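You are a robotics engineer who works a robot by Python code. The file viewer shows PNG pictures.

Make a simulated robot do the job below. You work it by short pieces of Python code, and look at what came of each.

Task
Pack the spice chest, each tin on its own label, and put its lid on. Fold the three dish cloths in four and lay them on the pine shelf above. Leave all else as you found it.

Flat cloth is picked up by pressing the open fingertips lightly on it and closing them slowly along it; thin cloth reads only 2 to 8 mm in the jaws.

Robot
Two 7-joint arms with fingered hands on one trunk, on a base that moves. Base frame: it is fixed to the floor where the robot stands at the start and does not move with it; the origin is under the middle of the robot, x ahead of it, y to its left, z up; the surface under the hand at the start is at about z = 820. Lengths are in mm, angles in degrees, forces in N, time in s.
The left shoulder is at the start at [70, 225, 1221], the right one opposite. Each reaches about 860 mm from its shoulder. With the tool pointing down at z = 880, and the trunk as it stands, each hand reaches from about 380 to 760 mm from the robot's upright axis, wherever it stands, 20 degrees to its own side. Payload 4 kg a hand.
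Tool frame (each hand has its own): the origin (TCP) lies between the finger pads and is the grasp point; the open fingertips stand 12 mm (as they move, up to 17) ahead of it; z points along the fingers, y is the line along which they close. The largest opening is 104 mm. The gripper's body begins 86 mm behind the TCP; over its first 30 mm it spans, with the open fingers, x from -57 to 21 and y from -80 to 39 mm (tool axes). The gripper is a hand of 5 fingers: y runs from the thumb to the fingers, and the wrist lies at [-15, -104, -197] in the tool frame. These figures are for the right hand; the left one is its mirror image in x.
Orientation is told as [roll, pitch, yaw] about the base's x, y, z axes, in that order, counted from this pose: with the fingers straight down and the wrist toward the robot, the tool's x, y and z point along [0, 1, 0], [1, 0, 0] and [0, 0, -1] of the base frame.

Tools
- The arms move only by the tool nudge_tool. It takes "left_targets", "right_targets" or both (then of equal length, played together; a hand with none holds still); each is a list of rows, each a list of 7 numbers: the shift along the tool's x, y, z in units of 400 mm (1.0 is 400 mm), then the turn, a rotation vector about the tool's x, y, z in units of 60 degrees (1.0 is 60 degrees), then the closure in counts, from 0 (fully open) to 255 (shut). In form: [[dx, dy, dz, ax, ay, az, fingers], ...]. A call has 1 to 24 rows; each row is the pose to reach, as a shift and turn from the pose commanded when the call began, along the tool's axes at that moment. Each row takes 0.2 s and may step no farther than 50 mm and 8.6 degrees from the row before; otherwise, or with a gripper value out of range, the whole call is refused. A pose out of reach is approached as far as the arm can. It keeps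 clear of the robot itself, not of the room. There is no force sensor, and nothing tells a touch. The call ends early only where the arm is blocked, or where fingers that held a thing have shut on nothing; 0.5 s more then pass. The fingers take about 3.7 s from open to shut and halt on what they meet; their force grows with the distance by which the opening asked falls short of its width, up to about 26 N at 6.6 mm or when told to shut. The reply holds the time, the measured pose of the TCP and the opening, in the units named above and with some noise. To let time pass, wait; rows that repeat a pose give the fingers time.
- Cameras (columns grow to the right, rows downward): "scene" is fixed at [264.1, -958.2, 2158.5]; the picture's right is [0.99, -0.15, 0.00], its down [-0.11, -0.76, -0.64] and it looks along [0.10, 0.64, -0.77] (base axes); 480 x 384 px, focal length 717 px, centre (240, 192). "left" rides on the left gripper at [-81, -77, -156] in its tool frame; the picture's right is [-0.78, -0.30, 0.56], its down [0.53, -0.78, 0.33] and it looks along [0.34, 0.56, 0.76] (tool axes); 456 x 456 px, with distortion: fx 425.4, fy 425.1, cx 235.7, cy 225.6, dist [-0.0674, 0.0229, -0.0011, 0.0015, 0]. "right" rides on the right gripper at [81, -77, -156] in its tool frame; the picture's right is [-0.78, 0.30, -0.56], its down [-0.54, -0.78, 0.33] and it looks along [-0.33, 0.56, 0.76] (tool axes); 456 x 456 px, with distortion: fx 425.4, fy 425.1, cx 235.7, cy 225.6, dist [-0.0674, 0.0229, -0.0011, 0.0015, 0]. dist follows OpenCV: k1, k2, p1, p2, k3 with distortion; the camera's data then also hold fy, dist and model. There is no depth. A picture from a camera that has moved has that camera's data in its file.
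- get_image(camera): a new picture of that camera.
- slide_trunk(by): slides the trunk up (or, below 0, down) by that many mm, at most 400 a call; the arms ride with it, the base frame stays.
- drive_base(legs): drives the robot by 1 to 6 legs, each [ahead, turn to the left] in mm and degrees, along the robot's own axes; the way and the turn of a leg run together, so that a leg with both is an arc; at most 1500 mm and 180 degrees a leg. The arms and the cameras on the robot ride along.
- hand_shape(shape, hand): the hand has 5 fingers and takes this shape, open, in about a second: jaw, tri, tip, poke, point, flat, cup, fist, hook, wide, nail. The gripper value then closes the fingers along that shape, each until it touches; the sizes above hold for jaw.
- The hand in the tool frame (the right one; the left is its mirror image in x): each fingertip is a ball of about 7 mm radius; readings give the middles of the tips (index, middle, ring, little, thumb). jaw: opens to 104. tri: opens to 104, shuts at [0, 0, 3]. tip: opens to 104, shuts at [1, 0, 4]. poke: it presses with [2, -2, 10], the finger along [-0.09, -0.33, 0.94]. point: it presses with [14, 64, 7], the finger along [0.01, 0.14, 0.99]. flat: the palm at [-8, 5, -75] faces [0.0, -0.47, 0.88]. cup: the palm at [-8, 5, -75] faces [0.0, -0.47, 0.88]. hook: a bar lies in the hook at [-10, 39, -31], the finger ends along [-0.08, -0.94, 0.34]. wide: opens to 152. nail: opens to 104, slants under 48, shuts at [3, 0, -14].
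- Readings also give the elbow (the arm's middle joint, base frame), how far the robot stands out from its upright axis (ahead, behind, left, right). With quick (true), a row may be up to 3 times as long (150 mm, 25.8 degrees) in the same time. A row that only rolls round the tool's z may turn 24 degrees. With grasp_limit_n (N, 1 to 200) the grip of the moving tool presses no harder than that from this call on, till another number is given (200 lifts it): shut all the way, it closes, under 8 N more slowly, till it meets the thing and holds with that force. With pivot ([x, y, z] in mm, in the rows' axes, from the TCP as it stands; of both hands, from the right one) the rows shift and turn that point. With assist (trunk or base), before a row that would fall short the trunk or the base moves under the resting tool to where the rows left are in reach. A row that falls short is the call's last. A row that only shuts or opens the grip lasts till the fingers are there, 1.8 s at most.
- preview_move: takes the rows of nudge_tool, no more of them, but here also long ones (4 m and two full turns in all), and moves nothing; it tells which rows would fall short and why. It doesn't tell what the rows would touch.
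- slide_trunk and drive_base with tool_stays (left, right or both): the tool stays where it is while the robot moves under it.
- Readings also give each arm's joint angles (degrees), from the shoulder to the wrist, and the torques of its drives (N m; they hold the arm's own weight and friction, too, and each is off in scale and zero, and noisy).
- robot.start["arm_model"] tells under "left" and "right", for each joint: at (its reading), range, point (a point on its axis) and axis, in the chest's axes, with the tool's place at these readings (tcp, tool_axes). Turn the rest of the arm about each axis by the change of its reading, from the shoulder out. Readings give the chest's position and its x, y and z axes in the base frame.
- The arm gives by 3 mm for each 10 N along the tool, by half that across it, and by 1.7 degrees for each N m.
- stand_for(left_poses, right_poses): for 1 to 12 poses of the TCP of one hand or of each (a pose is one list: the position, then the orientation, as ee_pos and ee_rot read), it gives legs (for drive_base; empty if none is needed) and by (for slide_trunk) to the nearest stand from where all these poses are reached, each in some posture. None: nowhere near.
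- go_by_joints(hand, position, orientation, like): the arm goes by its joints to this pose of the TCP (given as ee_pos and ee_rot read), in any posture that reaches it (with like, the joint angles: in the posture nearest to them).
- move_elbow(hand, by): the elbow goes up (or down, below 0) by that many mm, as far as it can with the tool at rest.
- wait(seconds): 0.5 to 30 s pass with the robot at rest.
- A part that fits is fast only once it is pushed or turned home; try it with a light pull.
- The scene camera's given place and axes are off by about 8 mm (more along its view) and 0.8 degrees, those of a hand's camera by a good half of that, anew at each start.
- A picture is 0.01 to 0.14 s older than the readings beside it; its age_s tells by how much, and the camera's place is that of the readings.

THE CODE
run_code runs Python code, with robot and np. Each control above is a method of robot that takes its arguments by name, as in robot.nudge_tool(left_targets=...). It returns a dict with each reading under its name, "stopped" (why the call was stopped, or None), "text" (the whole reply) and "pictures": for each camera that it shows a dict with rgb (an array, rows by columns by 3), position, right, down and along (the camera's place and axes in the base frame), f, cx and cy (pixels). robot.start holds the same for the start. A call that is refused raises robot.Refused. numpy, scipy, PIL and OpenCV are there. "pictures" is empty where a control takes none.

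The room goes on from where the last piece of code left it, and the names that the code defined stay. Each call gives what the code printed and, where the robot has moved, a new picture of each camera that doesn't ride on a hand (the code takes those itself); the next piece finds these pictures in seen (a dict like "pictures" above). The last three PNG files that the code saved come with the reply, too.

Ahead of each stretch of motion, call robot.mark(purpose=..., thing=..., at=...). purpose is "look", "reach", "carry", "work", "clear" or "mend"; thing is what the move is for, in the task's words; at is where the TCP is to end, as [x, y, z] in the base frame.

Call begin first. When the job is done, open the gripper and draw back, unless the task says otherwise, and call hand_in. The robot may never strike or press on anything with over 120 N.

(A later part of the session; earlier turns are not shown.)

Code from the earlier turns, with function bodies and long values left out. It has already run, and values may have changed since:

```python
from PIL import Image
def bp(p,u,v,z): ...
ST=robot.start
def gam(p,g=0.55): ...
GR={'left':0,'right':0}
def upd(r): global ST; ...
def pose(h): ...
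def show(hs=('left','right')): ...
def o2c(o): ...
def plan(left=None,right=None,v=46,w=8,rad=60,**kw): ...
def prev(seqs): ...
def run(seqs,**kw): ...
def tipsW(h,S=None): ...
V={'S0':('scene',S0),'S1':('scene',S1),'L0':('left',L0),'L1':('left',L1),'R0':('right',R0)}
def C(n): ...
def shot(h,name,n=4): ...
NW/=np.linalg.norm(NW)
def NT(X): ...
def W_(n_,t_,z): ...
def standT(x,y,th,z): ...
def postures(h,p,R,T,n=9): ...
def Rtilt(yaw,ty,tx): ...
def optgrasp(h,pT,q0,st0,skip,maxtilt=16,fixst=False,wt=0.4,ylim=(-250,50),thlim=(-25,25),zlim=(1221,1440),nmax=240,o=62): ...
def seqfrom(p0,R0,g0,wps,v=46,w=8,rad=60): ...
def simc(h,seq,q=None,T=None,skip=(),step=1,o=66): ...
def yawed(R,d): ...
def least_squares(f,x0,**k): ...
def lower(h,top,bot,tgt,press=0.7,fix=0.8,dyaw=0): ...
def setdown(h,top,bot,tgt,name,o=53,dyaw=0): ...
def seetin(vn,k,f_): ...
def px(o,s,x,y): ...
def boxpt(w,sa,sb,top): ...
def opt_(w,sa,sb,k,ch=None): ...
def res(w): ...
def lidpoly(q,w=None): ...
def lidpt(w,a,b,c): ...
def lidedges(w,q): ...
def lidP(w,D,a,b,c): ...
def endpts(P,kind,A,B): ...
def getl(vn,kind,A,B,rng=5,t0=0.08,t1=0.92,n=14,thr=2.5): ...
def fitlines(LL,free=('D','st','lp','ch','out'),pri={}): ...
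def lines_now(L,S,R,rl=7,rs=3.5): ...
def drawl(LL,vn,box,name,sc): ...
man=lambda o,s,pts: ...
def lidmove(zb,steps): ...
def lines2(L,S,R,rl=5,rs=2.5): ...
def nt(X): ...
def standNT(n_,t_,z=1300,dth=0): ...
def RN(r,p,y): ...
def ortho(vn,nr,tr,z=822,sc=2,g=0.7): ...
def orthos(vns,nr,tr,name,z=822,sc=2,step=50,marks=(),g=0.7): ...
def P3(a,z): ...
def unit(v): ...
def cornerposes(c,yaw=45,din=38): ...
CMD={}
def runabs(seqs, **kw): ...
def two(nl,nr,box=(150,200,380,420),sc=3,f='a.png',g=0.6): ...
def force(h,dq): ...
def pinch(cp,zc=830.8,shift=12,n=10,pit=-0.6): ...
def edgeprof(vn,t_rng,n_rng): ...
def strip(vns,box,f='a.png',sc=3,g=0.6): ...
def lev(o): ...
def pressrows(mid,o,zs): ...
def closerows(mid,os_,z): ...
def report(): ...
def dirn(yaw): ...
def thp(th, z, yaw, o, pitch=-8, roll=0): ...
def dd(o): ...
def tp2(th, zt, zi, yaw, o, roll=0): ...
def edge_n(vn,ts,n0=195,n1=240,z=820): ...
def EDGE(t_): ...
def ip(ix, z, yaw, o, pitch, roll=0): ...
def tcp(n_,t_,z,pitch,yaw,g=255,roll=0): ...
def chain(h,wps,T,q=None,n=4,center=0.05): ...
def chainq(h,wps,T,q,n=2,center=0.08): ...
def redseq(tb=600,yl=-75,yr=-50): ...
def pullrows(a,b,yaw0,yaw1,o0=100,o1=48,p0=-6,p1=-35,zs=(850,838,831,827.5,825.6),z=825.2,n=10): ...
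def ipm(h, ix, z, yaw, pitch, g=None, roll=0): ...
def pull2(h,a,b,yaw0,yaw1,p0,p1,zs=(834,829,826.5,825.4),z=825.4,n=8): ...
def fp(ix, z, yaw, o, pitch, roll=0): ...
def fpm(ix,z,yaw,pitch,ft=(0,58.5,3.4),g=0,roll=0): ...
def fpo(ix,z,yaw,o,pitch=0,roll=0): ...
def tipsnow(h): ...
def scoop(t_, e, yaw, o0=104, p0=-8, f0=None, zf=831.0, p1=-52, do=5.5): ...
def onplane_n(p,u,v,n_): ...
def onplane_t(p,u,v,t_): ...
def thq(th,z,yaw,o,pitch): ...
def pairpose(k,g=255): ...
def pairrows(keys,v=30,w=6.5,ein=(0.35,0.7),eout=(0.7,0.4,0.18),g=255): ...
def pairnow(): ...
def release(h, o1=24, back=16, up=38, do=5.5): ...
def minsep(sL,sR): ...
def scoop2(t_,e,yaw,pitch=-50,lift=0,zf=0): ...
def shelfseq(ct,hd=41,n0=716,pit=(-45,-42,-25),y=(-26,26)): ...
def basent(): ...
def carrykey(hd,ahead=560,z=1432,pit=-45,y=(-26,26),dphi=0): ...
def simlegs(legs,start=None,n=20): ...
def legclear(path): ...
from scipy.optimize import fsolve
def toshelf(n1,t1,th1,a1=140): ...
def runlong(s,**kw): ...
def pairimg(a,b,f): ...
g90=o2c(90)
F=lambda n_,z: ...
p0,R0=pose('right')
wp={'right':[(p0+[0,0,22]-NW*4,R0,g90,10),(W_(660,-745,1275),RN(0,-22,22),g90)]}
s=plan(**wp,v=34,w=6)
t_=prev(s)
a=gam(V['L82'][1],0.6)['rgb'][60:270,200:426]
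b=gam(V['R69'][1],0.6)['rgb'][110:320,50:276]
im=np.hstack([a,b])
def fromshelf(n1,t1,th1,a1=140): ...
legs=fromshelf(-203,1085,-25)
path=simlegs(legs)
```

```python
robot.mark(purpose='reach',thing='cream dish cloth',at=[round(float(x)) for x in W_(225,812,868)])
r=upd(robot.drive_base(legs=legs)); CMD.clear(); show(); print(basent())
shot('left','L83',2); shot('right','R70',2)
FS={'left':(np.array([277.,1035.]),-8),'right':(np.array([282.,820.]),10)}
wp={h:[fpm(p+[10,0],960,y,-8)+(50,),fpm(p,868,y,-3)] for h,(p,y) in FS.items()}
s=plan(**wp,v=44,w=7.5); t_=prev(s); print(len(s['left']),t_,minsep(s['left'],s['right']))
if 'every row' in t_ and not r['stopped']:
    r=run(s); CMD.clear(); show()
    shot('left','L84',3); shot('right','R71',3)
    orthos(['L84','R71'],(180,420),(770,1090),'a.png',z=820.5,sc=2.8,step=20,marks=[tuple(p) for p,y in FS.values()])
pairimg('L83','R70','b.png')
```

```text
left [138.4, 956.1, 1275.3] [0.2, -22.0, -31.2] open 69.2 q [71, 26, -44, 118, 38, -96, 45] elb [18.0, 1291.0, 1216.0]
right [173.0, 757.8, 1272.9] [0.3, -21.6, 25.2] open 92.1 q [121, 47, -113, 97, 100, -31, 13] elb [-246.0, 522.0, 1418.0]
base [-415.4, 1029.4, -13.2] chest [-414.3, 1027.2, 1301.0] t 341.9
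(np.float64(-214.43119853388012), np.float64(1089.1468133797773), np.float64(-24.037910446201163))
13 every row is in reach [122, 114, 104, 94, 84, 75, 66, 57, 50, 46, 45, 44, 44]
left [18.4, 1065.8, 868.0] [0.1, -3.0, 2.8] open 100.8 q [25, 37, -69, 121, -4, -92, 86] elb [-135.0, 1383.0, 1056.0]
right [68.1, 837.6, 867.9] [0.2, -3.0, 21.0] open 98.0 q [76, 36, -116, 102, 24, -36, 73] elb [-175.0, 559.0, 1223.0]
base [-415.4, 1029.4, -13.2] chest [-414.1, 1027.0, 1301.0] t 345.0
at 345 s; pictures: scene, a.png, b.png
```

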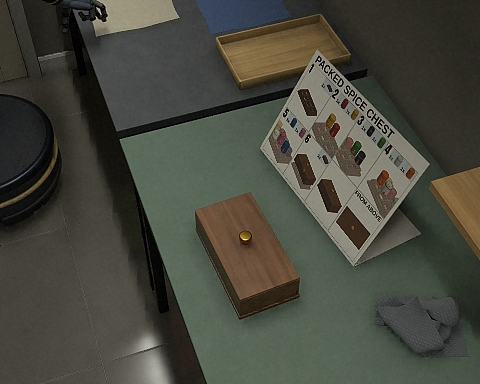

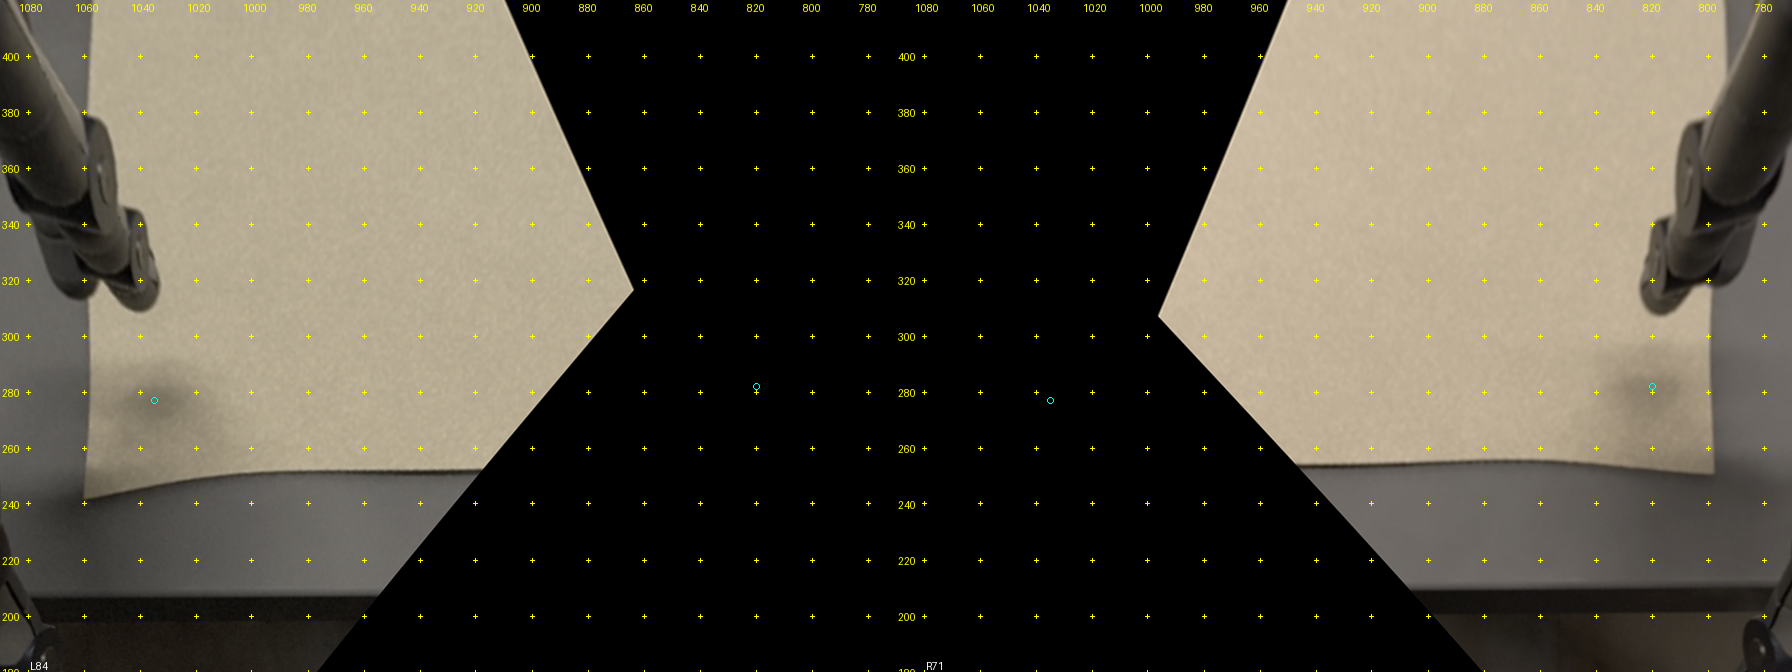

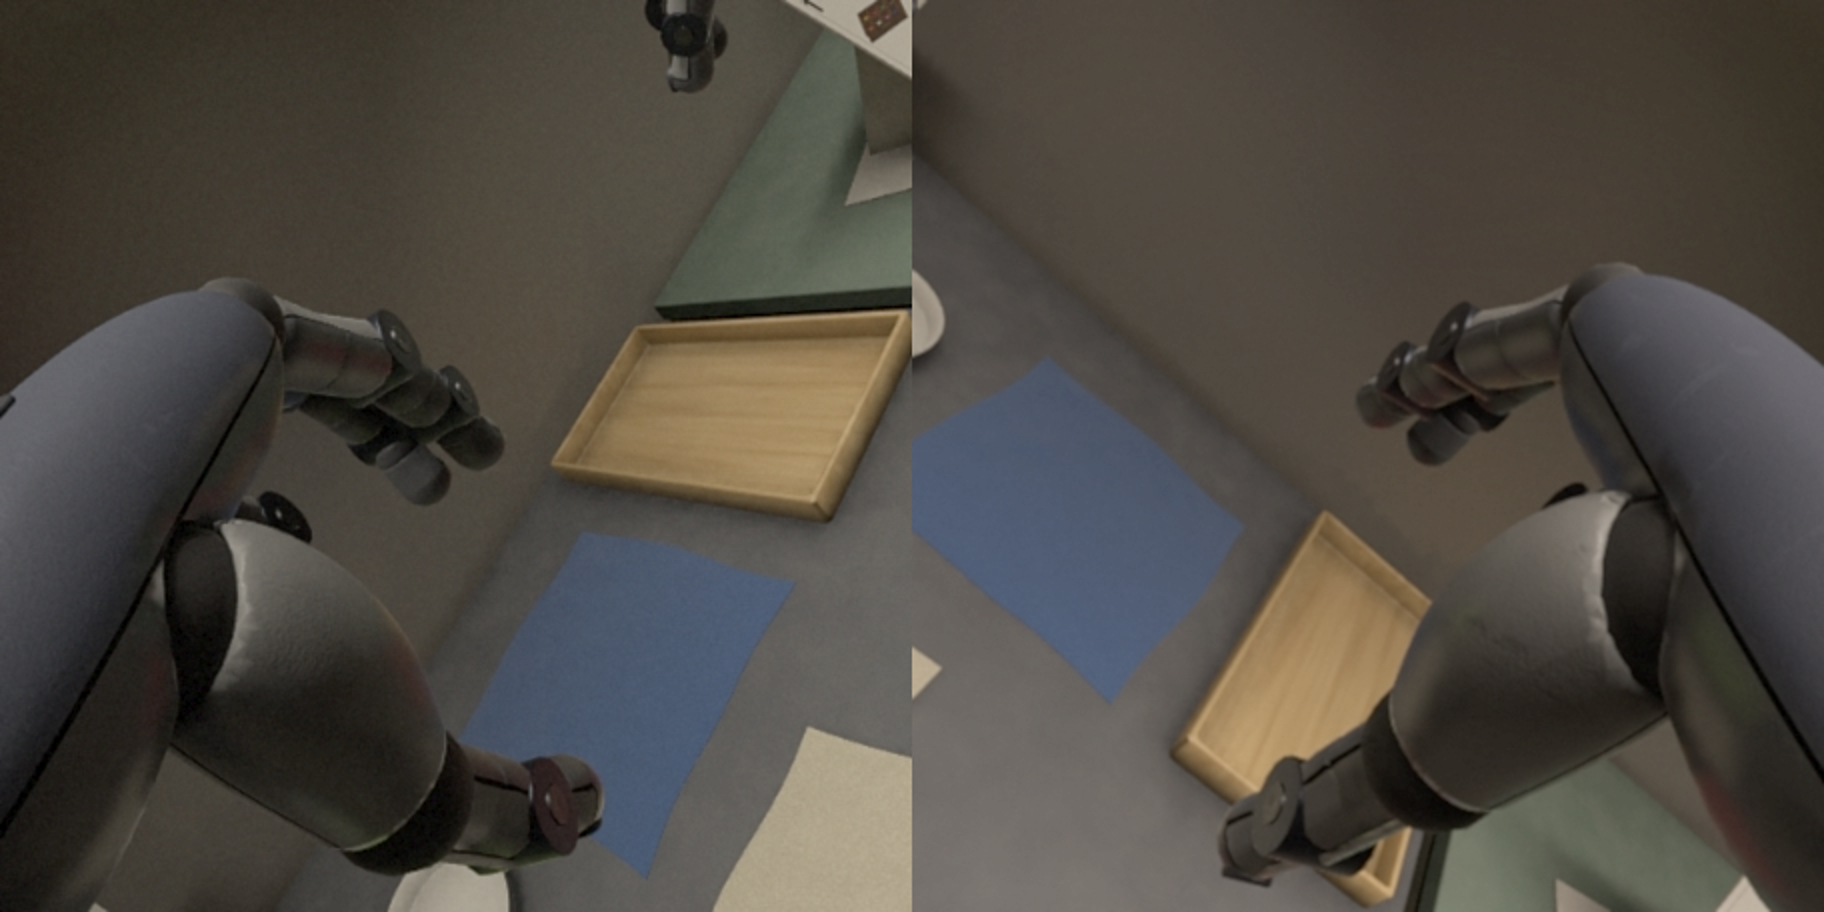

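```python
A_={'left':np.array([274.,1039.]),'right':np.array([281.,818.5])}; B_={'left':np.array([211.,1040.]),'right':np.array([214.,818.])}
Y_={'left':-8,'right':10}; ZD={'left':825.4,'right':826.6}
CMD.clear(); tq={h:np.array(ST[h+'_joint torques']) for h in A_}
st=np.array([0.4]+[1]*9+[0.6]); fr=np.cumsum(st)/st.sum()
s={h:[fpm(A_[h],z,Y_[h],-3) for z in (856,842,832,828,ZD[h])]+[fpm(A_[h]+(B_[h]-A_[h])*f,ZD[h],Y_[h],-3-5*f) for f in fr] for h in A_}
t_=prev(s); assert 'every row' in t_, t_
robot.mark(purpose='work',thing='cream dish cloth',at=[round(float(x)) for x in s['right'][-1][0]])
r=runabs(s); report()
for h in s: print(h,NT(tipsW(h)[[0,1,4]]).round(1).tolist(),CMD[h][0].round(1))
shot('left','L85',2); shot('right','R72',2)
orthos(['L85','R72'],(160,330),(770,1090),'a.png',z=820,sc=2.8,step=20)
two('L85','R72',box=(100,60,456,456),sc=2,f='b.png')
```

```text
left [-46.0, 1057.6, 821.2] 100.2 [-8.4, 56.8, 2.8] [-0.2, -60.3, 1.6] [4.1 1.5 2.9]
right [1.7, 822.6, 822.8] 98.3 [8.1, 58.1, 3.3] [0.0, -59.3, 2.6] [ 8.5  2.4 -1.4]
left [[208.6, 1031.2, 826.5], [213.0, 1048.6, 825.5], [94.8, 1055.4, 811.1]] [ -46.6 1058.2  820.6]
right [[212.1, 825.4, 827.9], [216.1, 808.2, 827.4], [98.9, 797.7, 811.7]] [  1.8 822.9 821.8]
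at 349 s; pictures: scene, a.png, b.png
```

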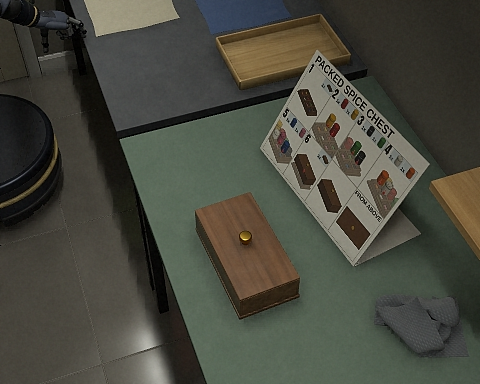

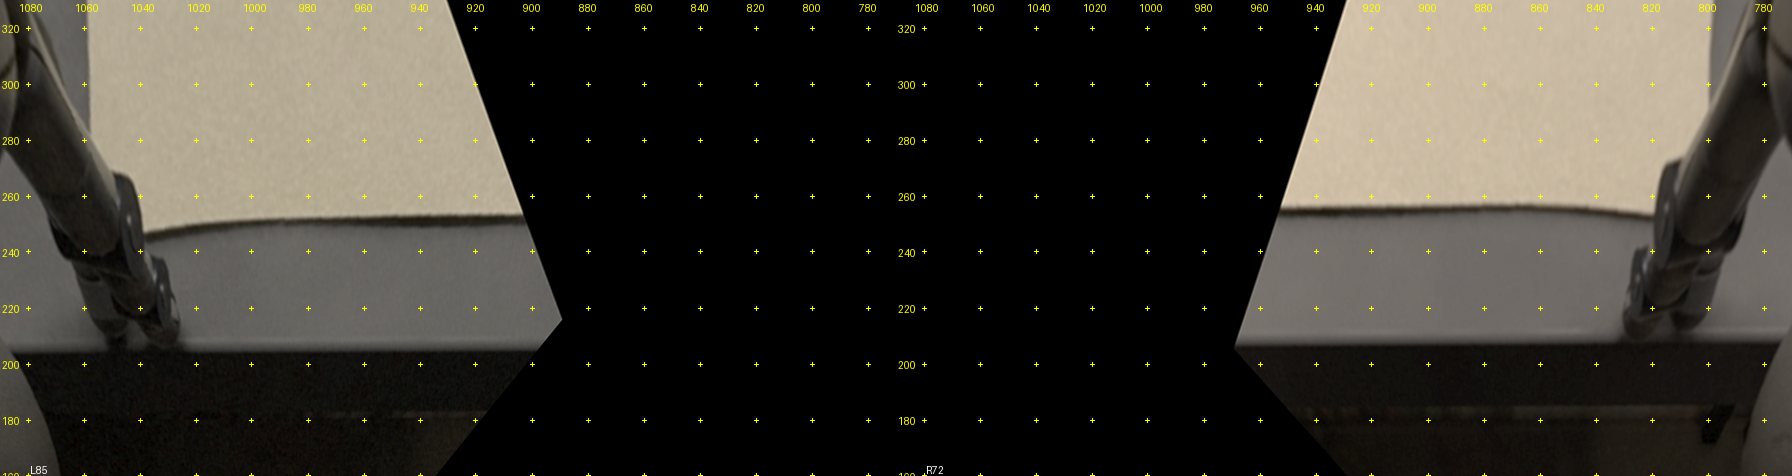

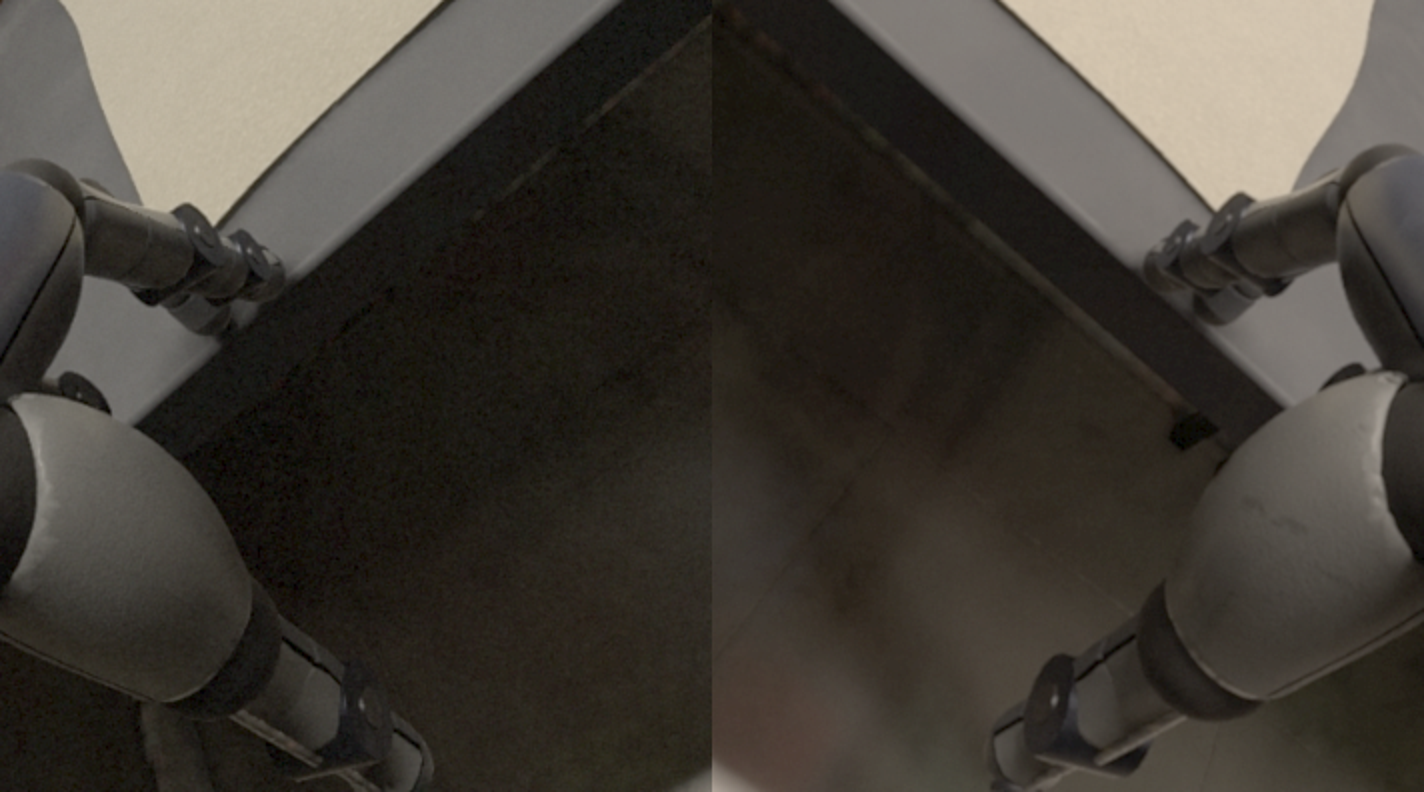

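```python
A1={'left':np.array([424.,1036.]),'right':np.array([428.,815.])}
CMD.clear(); wp={}
for h in A1:
    p0,R0=pose(h); wp[h]=[(p0+[0,0,26]+NW*12,RN(0,-3,Y_[h]),0,14),fpm(A1[h]-[25,0],856,Y_[h],1.5)+(20,),fpm(A1[h],836,Y_[h],1.5)]
s=plan(**wp,v=40,w=7); t_=prev(s); print(len(s['left']),t_); assert 'every row' in t_
print([NT(p+R@[0,-60,2])[0,[0,2]].round().tolist() for p,R,g in s['left']])
robot.mark(purpose='mend',thing='cream dish cloth',at=[round(float(x)) for x in s['right'][-1][0]])
r=run(s); CMD.clear(); tq={h:np.array(ST[h+'_joint torques']) for h in A1}
ZD={'left':824.8,'right':825.6}
s={h:[fpm(A1[h],z,Y_[h],1.5) for z in (830,826.5,ZD[h])]+[fpm(A1[h]-[d,0],ZD[h],Y_[h],1.5) for d in (2,6,11,16,21,26)] for h in A1}
robot.mark(purpose='work',thing='cream dish cloth',at=[round(float(x)) for x in fpm(A1['right']-[76,0],826,10,1.5)[0]])
r=runabs(s); report()
for h in s: print(h,NT(tipsW(h)[[0,1,4]]).round(1).tolist(),CMD[h][0].round(1))
shot('left','L86',1); shot('right','R73',1)
orthos(['L86','R73'],(230,540),(770,1090),'a.png',z=821,sc=2.8,step=20)
```

```text
9 every row is in reach
[[101.0, 826.0], [122.0, 844.0], [158.0, 847.0], [194.0, 851.0], [230.0, 855.0], [266.0, 859.0], [290.0, 853.0], [302.0, 845.0], [307.0, 841.0]]
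left [138.0, 1089.6, 831.1] 100.5 [-8.4, 56.8, 2.8] [-0.2, -60.3, 1.6] [2.  1.  3.7]
right [189.2, 855.8, 833.1] 103.0 [8.1, 58.1, 3.3] [0.0, -59.3, 2.6] [3.9 0.5 2.6]
left [[395.4, 1028.0, 827.1], [399.7, 1045.4, 825.9], [280.7, 1052.5, 830.8]] [ 137.8 1089.5  829.7]
right [[402.5, 822.9, 828.8], [405.7, 806.9, 828.1], [288.3, 794.8, 831.5]] [187.  855.3 830.5]
at 353 s; pictures: scene, a.png
```

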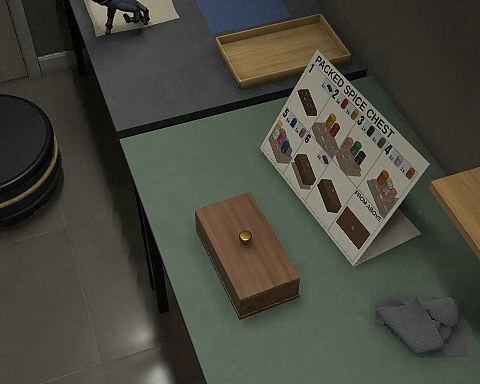

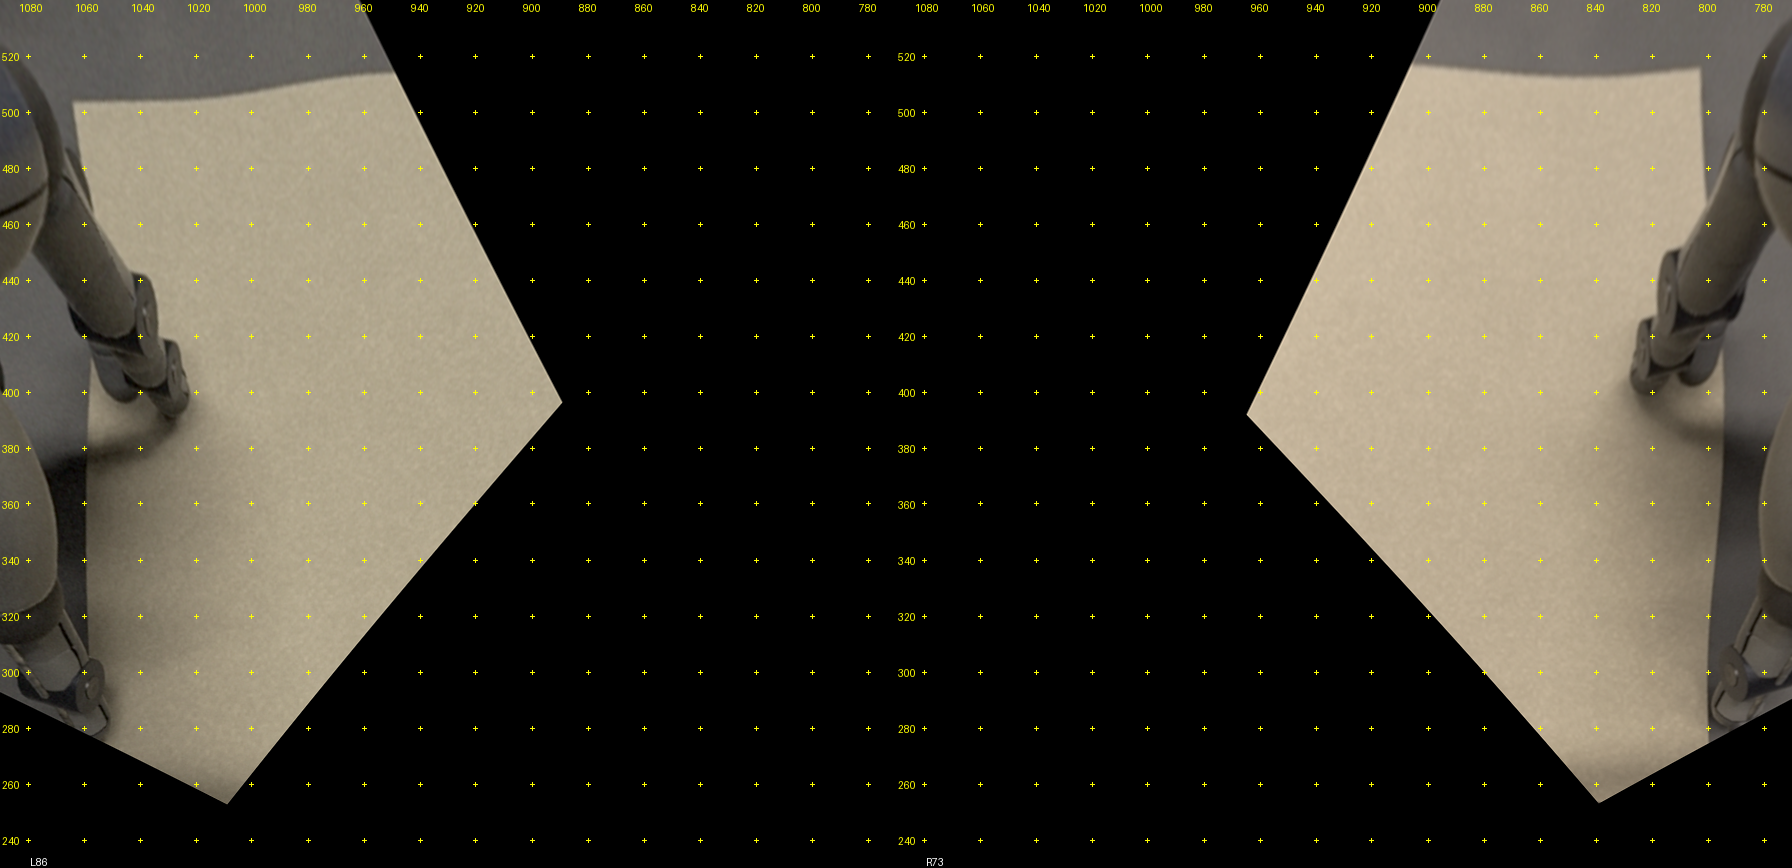

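```python
MID={'left':(np.array([370.5,1035.]),-8,829.6),'right':(np.array([378.5,821.]),11,831.0)}
def tq_(p,z,y,o,pit=0): return (P3(p,z),RN(0,pit,y),o2c(o))
s={}
for h,(p,y,z) in MID.items():
    p0=nt(CMD[h][0])
    s[h]=[tq_(p0+(p-p0)*f,zz,y,o,pit) for f,zz,o,pit in [(0,835,104,1.2),(0.3,838,98,0.8),(0.7,839,92.5,0.4),(1,838,87,0),(1,836,82,0),(1,833.5,80,0),(1,z+1,80,0),(1,z,80,0)]]
robot.mark(purpose='reach',thing='cream dish cloth',at=[round(float(x)) for x in s['right'][-1][0]])
r=runabs(s,grasp_limit_n=14); report()
for h in s: print(h,NT(tipsW(h)[[0,1,4]]).round(1).tolist(),CMD[h][0].round(1))
```

```text
left [169.2, 1086.3, 830.5] 78.4 [-7.3, 46.6, 4.1] [0.0, -48.4, 2.7] [-1.   0.7  2.5]
right [217.1, 877.3, 832.3] 78.7 [8.3, 46.6, 4.3] [-0.4, -48.4, 2.8] [-0.2 -0.3  2. ]
left [[415.6, 1021.4, 826.4], [417.3, 1037.8, 826.6], [322.5, 1041.9, 827.8]] [ 169.3 1086.2  829.6]
right [[422.4, 837.8, 828.1], [425.0, 821.2, 828.7], [330.7, 811.3, 829.3]] [217.4 877.5 831. ]
at 356 s; pictures: scene
```

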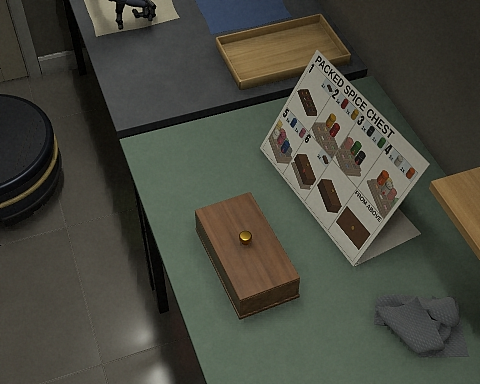

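```python
s={h:[(P3(p,z-0.5),RN(0,0.2,y),255)]*14 for h,(p,y,z) in MID.items()}
robot.mark(purpose='work',thing='cream dish cloth',at=[round(float(x)) for x in s['right'][-1][0]])
s={h:x[:1]+x[:2] for h,x in s.items()}
r=runabs(s,grasp_limit_n=14); report(); print(ST['time_s'])
for h in s: print(h,NT(tipsW(h)[[0,1,4]]).round(1).tolist(),CMD[h][0].round(1))
shot('left','L87',1); shot('right','R74',1); shot('scene','S43',2)
orthos(['L87','R74'],(230,540),(770,1090),'a.png',z=821,sc=2.8,step=20)
two('L87','R74',box=(130,150,420,440),sc=3,f='b.png')
```

```text
left [169.1, 1086.5, 830.6] 57.4 [-7.7, 35.8, 4.9] [0.2, -35.7, 2.8] [-0.8  0.3  3.4]
right [218.1, 877.8, 832.3] 56.8 [8.1, 33.5, 4.0] [0.2, -34.8, 3.1] [0.8 0.3 3.7]
356.7
left [[404.8, 1022.8, 825.6], [405.1, 1039.4, 826.6], [335.0, 1040.5, 827.9]] [ 169.3 1086.2  829.1]
right [[410.6, 835.4, 828.2], [418.5, 820.4, 828.5], [345.0, 814.7, 829.3]] [217.4 877.5 830.5]
at 358 s; pictures: scene, a.png, b.png
```

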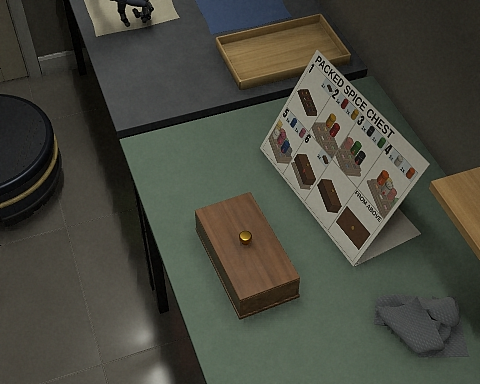

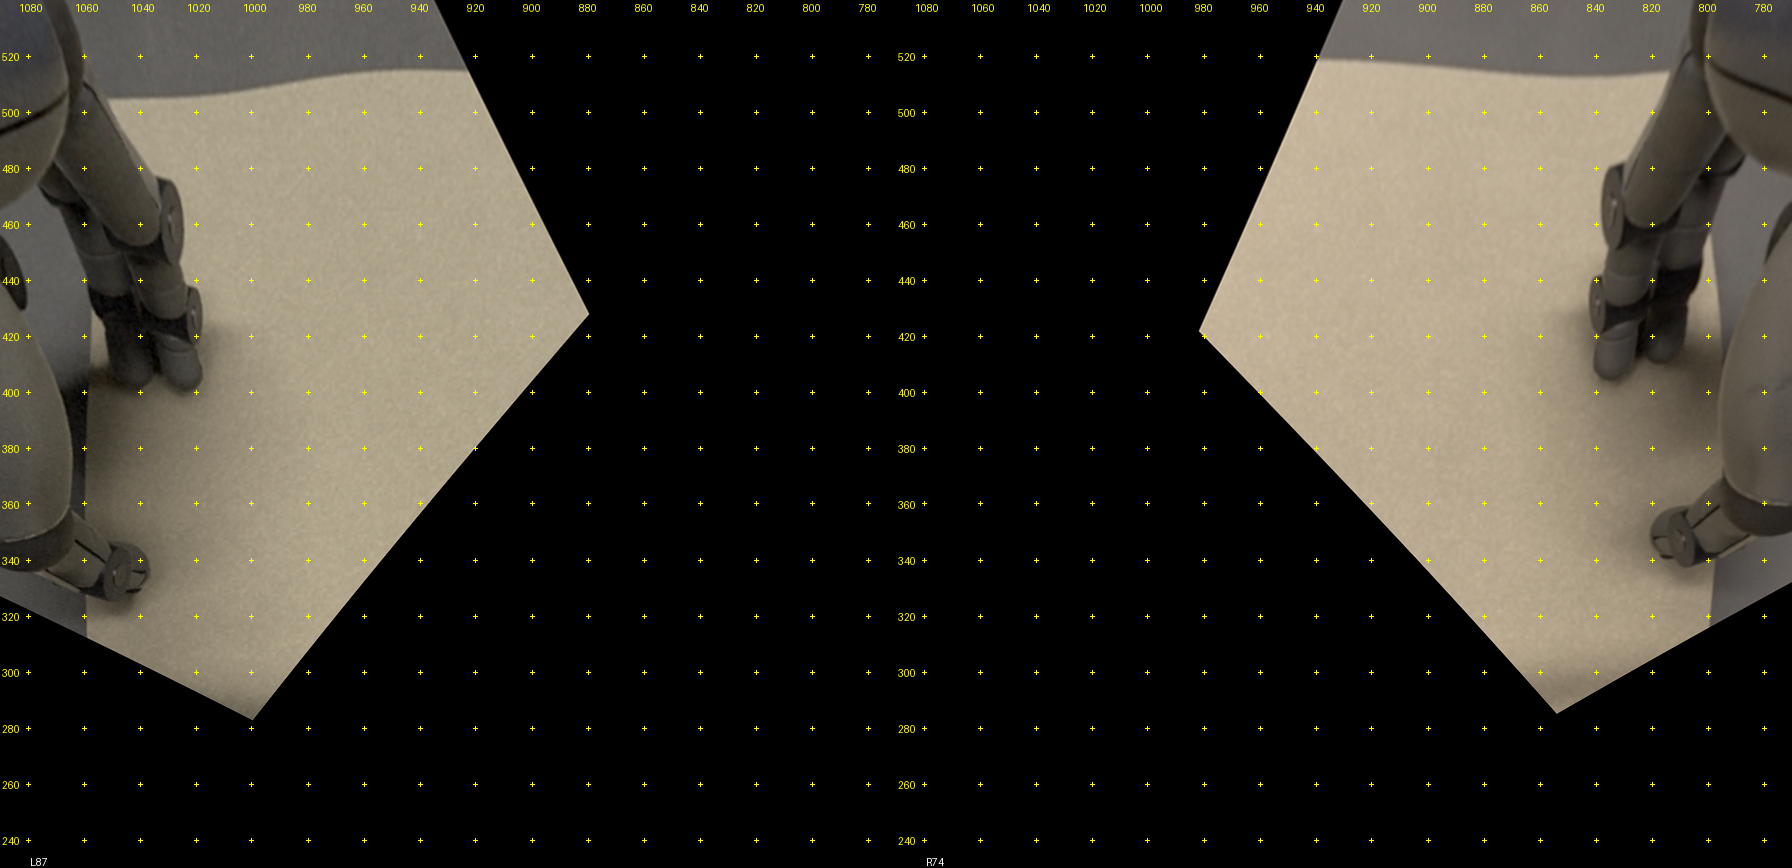

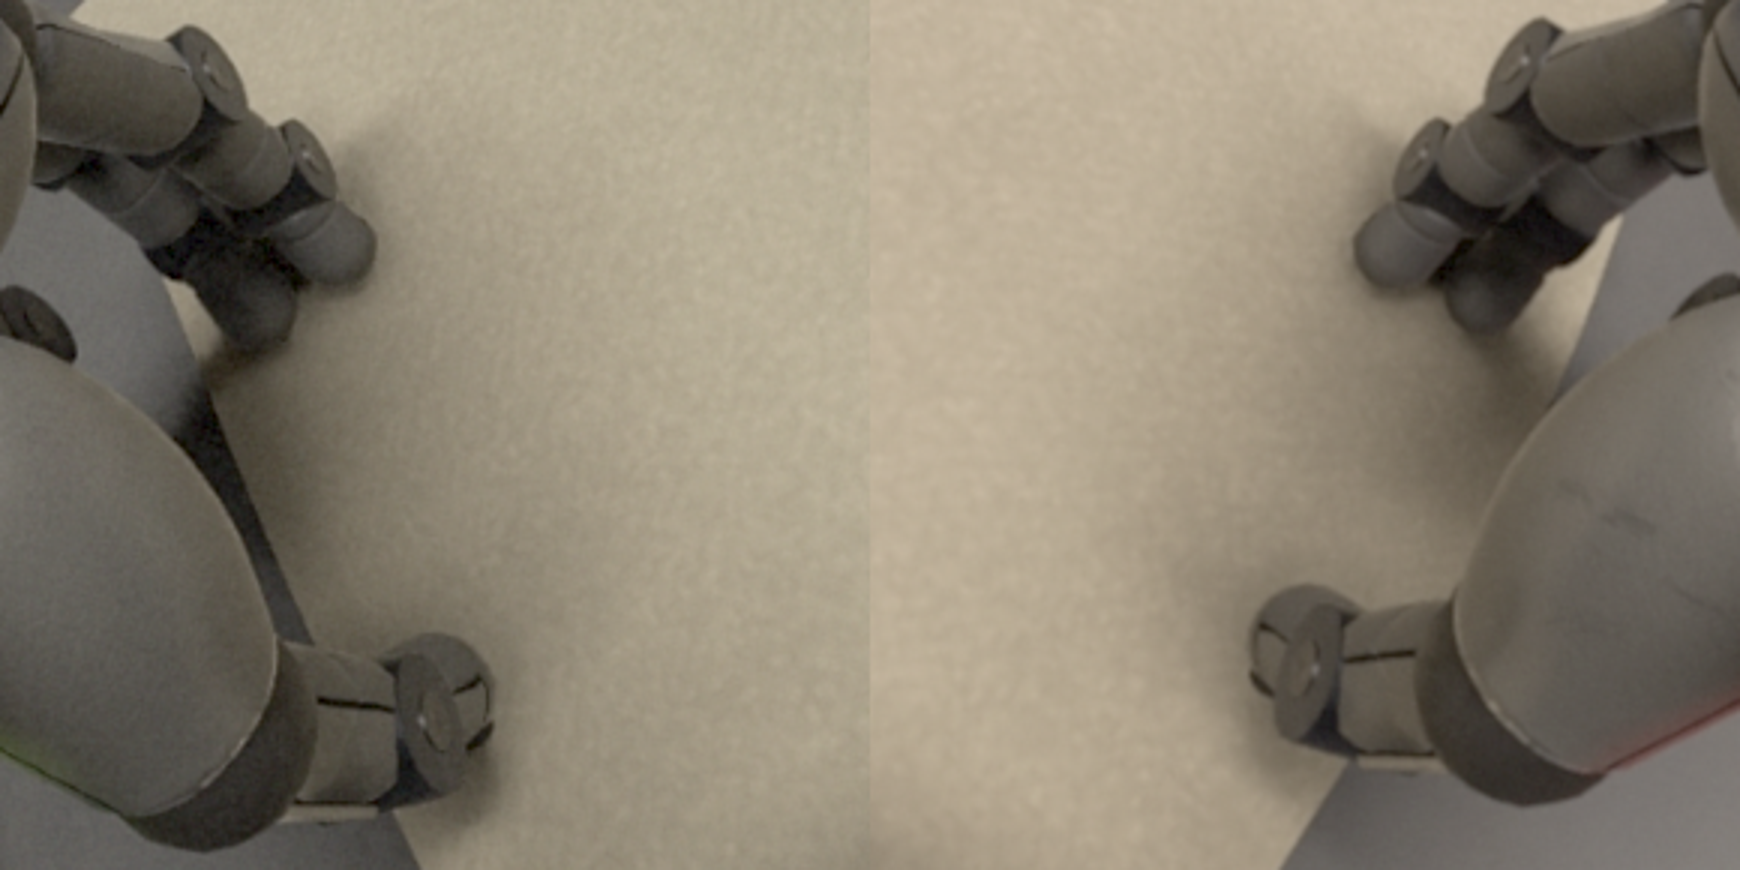

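```python
for h in ('left','right'): print(h,tipsnow(h)[[0,1,4]].round(1).tolist())
shot('left','L88',1); shot('right','R75',1)
orthos(['L88','R75'],(290,540),(770,1090),'a.png',z=821,sc=2.8,step=20)
```

```text
left [[396.4, 1022.7, 824.0], [389.7, 1041.3, 825.0], [342.5, 1039.1, 826.0]]
right [[399.9, 833.7, 827.0], [401.6, 816.0, 827.0], [356.1, 817.6, 828.0]]
at 358 s; pictures: scene, a.png
```

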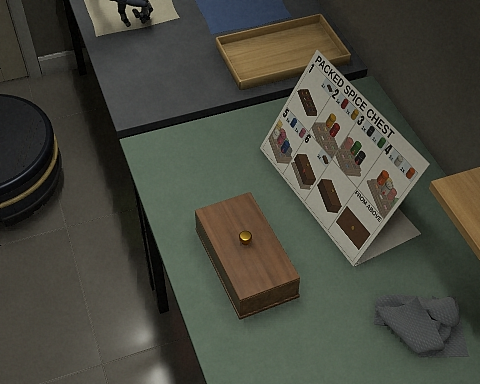

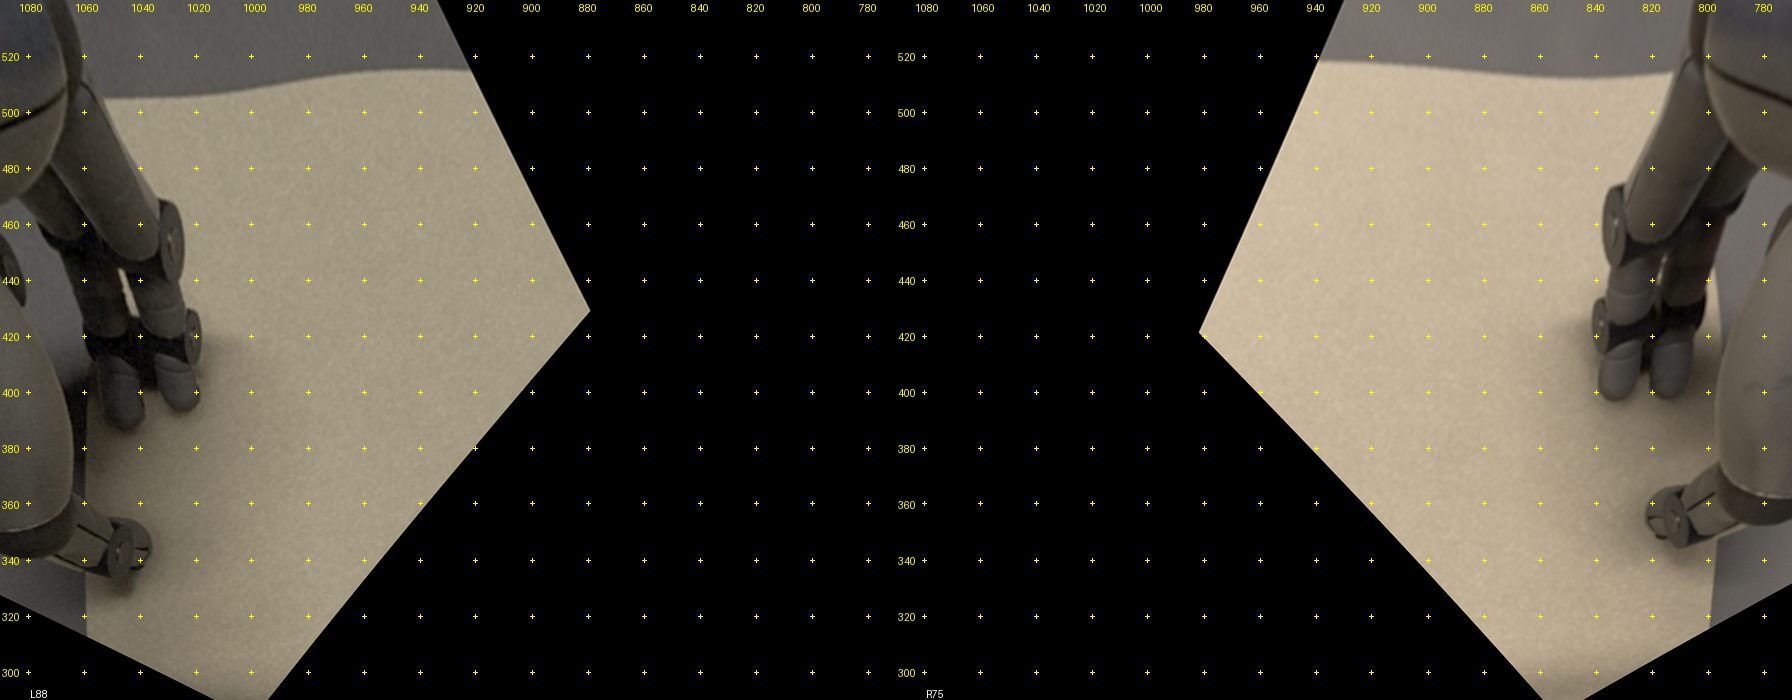

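```python
show(); print(CMD, GR, MID)
print(ST['text'])
```

```text
left [169.1, 1086.5, 830.6] [0.0, 0.1, 2.9] open 57.4 q [35, 35, -62, 93, 12, -70, 73] elb [-91.0, 1361.0, 1075.0]
right [218.1, 877.8, 832.3] [-0.4, 0.1, 21.7] open 56.8 q [74, 8, -117, 53, 72, -22, 31] elb [-98.0, 694.0, 1199.0]
base [-415.3, 1029.4, -13.1] chest [-414.6, 1027.1, 1300.3] t 356.7
{'left': (array([ 169.27910266, 1086.20432489,  829.1       ]), array([[-4.95106312e-02,  9.98767512e-01, -3.48637047e-03],
       [ 9.98773597e-01,  4.95103296e-02, -1.72824355e-04],
       [ 0.00000000e+00, -3.49065142e-03, -9.99993908e-01]])), 'right': (array([217.37508726, 877.52568136, 830.5       ]), array([[-3.71982098e-01,  9.28234248e-01, -3.24016193e-03],
       [ 9.28239904e-01,  3.71979832e-01, -1.29845984e-03],
       [-5.42101086e-20, -3.49065142e-03, -9.99993908e-01]]))} {'left': 255, 'right': 255} {'left': (array([ 370.5, 1035. ]), -8, 829.6), 'right': (array([378.5, 821. ]), 11, 831.0)}
time_s: 356.7
left_ee_pos: [169.1, 1086.5, 830.6]
left_ee_rot: [0.0, 0.1, 2.9]
left_opening: 57.4
left_shape: tri
left_fingertips: [[-7.7, 35.8, 4.9], [8.8, 33.8, 3.9], [24.9, -6.3, -54.8], [35.2, -7.7, -62.3], [0.2, -35.7, 2.8]]
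left_joint angles: [35.2, 34.6, -62.1, 92.7, 11.6, -70.2, 73.4]
left_joint torques: [10.93, 3.54, 4.49, 3.96, -0.33, 0.08, 0.01]
left_elbow: [-91.0, 1361.0, 1075.0]
right_ee_pos: [218.1, 877.8, 832.3]
right_ee_rot: [-0.4, 0.1, 21.7]
right_opening: 56.8
right_shape: tri
right_fingertips: [[8.1, 33.5, 4.0], [-8.1, 38.4, 3.8], [-26.0, -6.8, -54.7], [-35.7, -8.2, -60.9], [0.2, -34.8, 3.1]]
right_joint angles: [73.6, 8.1, -117.4, 53.2, 72.2, -22.1, 31.0]
right_joint torques: [17.89, 0.44, 4.55, -1.78, -0.07, -0.03, 0.02]
right_elbow: [-98.0, 694.0, 1199.0]
left joints allow a turn about the tool's z of: [60.0, -130.0]
right joints allow a turn about the tool's z of: [0.0, 0.0]
trunk travel left (down, up): [-796.0, 144.0]
robot x, y, heading: [-415.3, 1029.4, -13.1]
stands out: [720.0, 270.0, 480.0, 340.0]
chest position: [-414.6, 1027.1, 1300.3]
chest axes: [[0.9746, -0.2241, 0.0003], [0.2241, 0.9746, -0.0001], [-0.0003, 0.0001, 1.0]]
at 358 s; pictures: none, as the robot has not moved
```

```python
from PIL import Image
a=shot('left','L89'); b=shot('right','R76'); c=shot('scene','S44')
im=np.hstack([a['rgb'],b['rgb']]).astype(np.uint8)
Image.fromarray(im).resize((1824,912),Image.LANCZOS).save('/tmp/a.png')
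Image.fromarray(c['rgb'].astype(np.uint8)).resize((1200,960),Image.LANCZOS).save('/tmp/b.png')
```

```text
at 358 s; pictures: a.png, b.png
```

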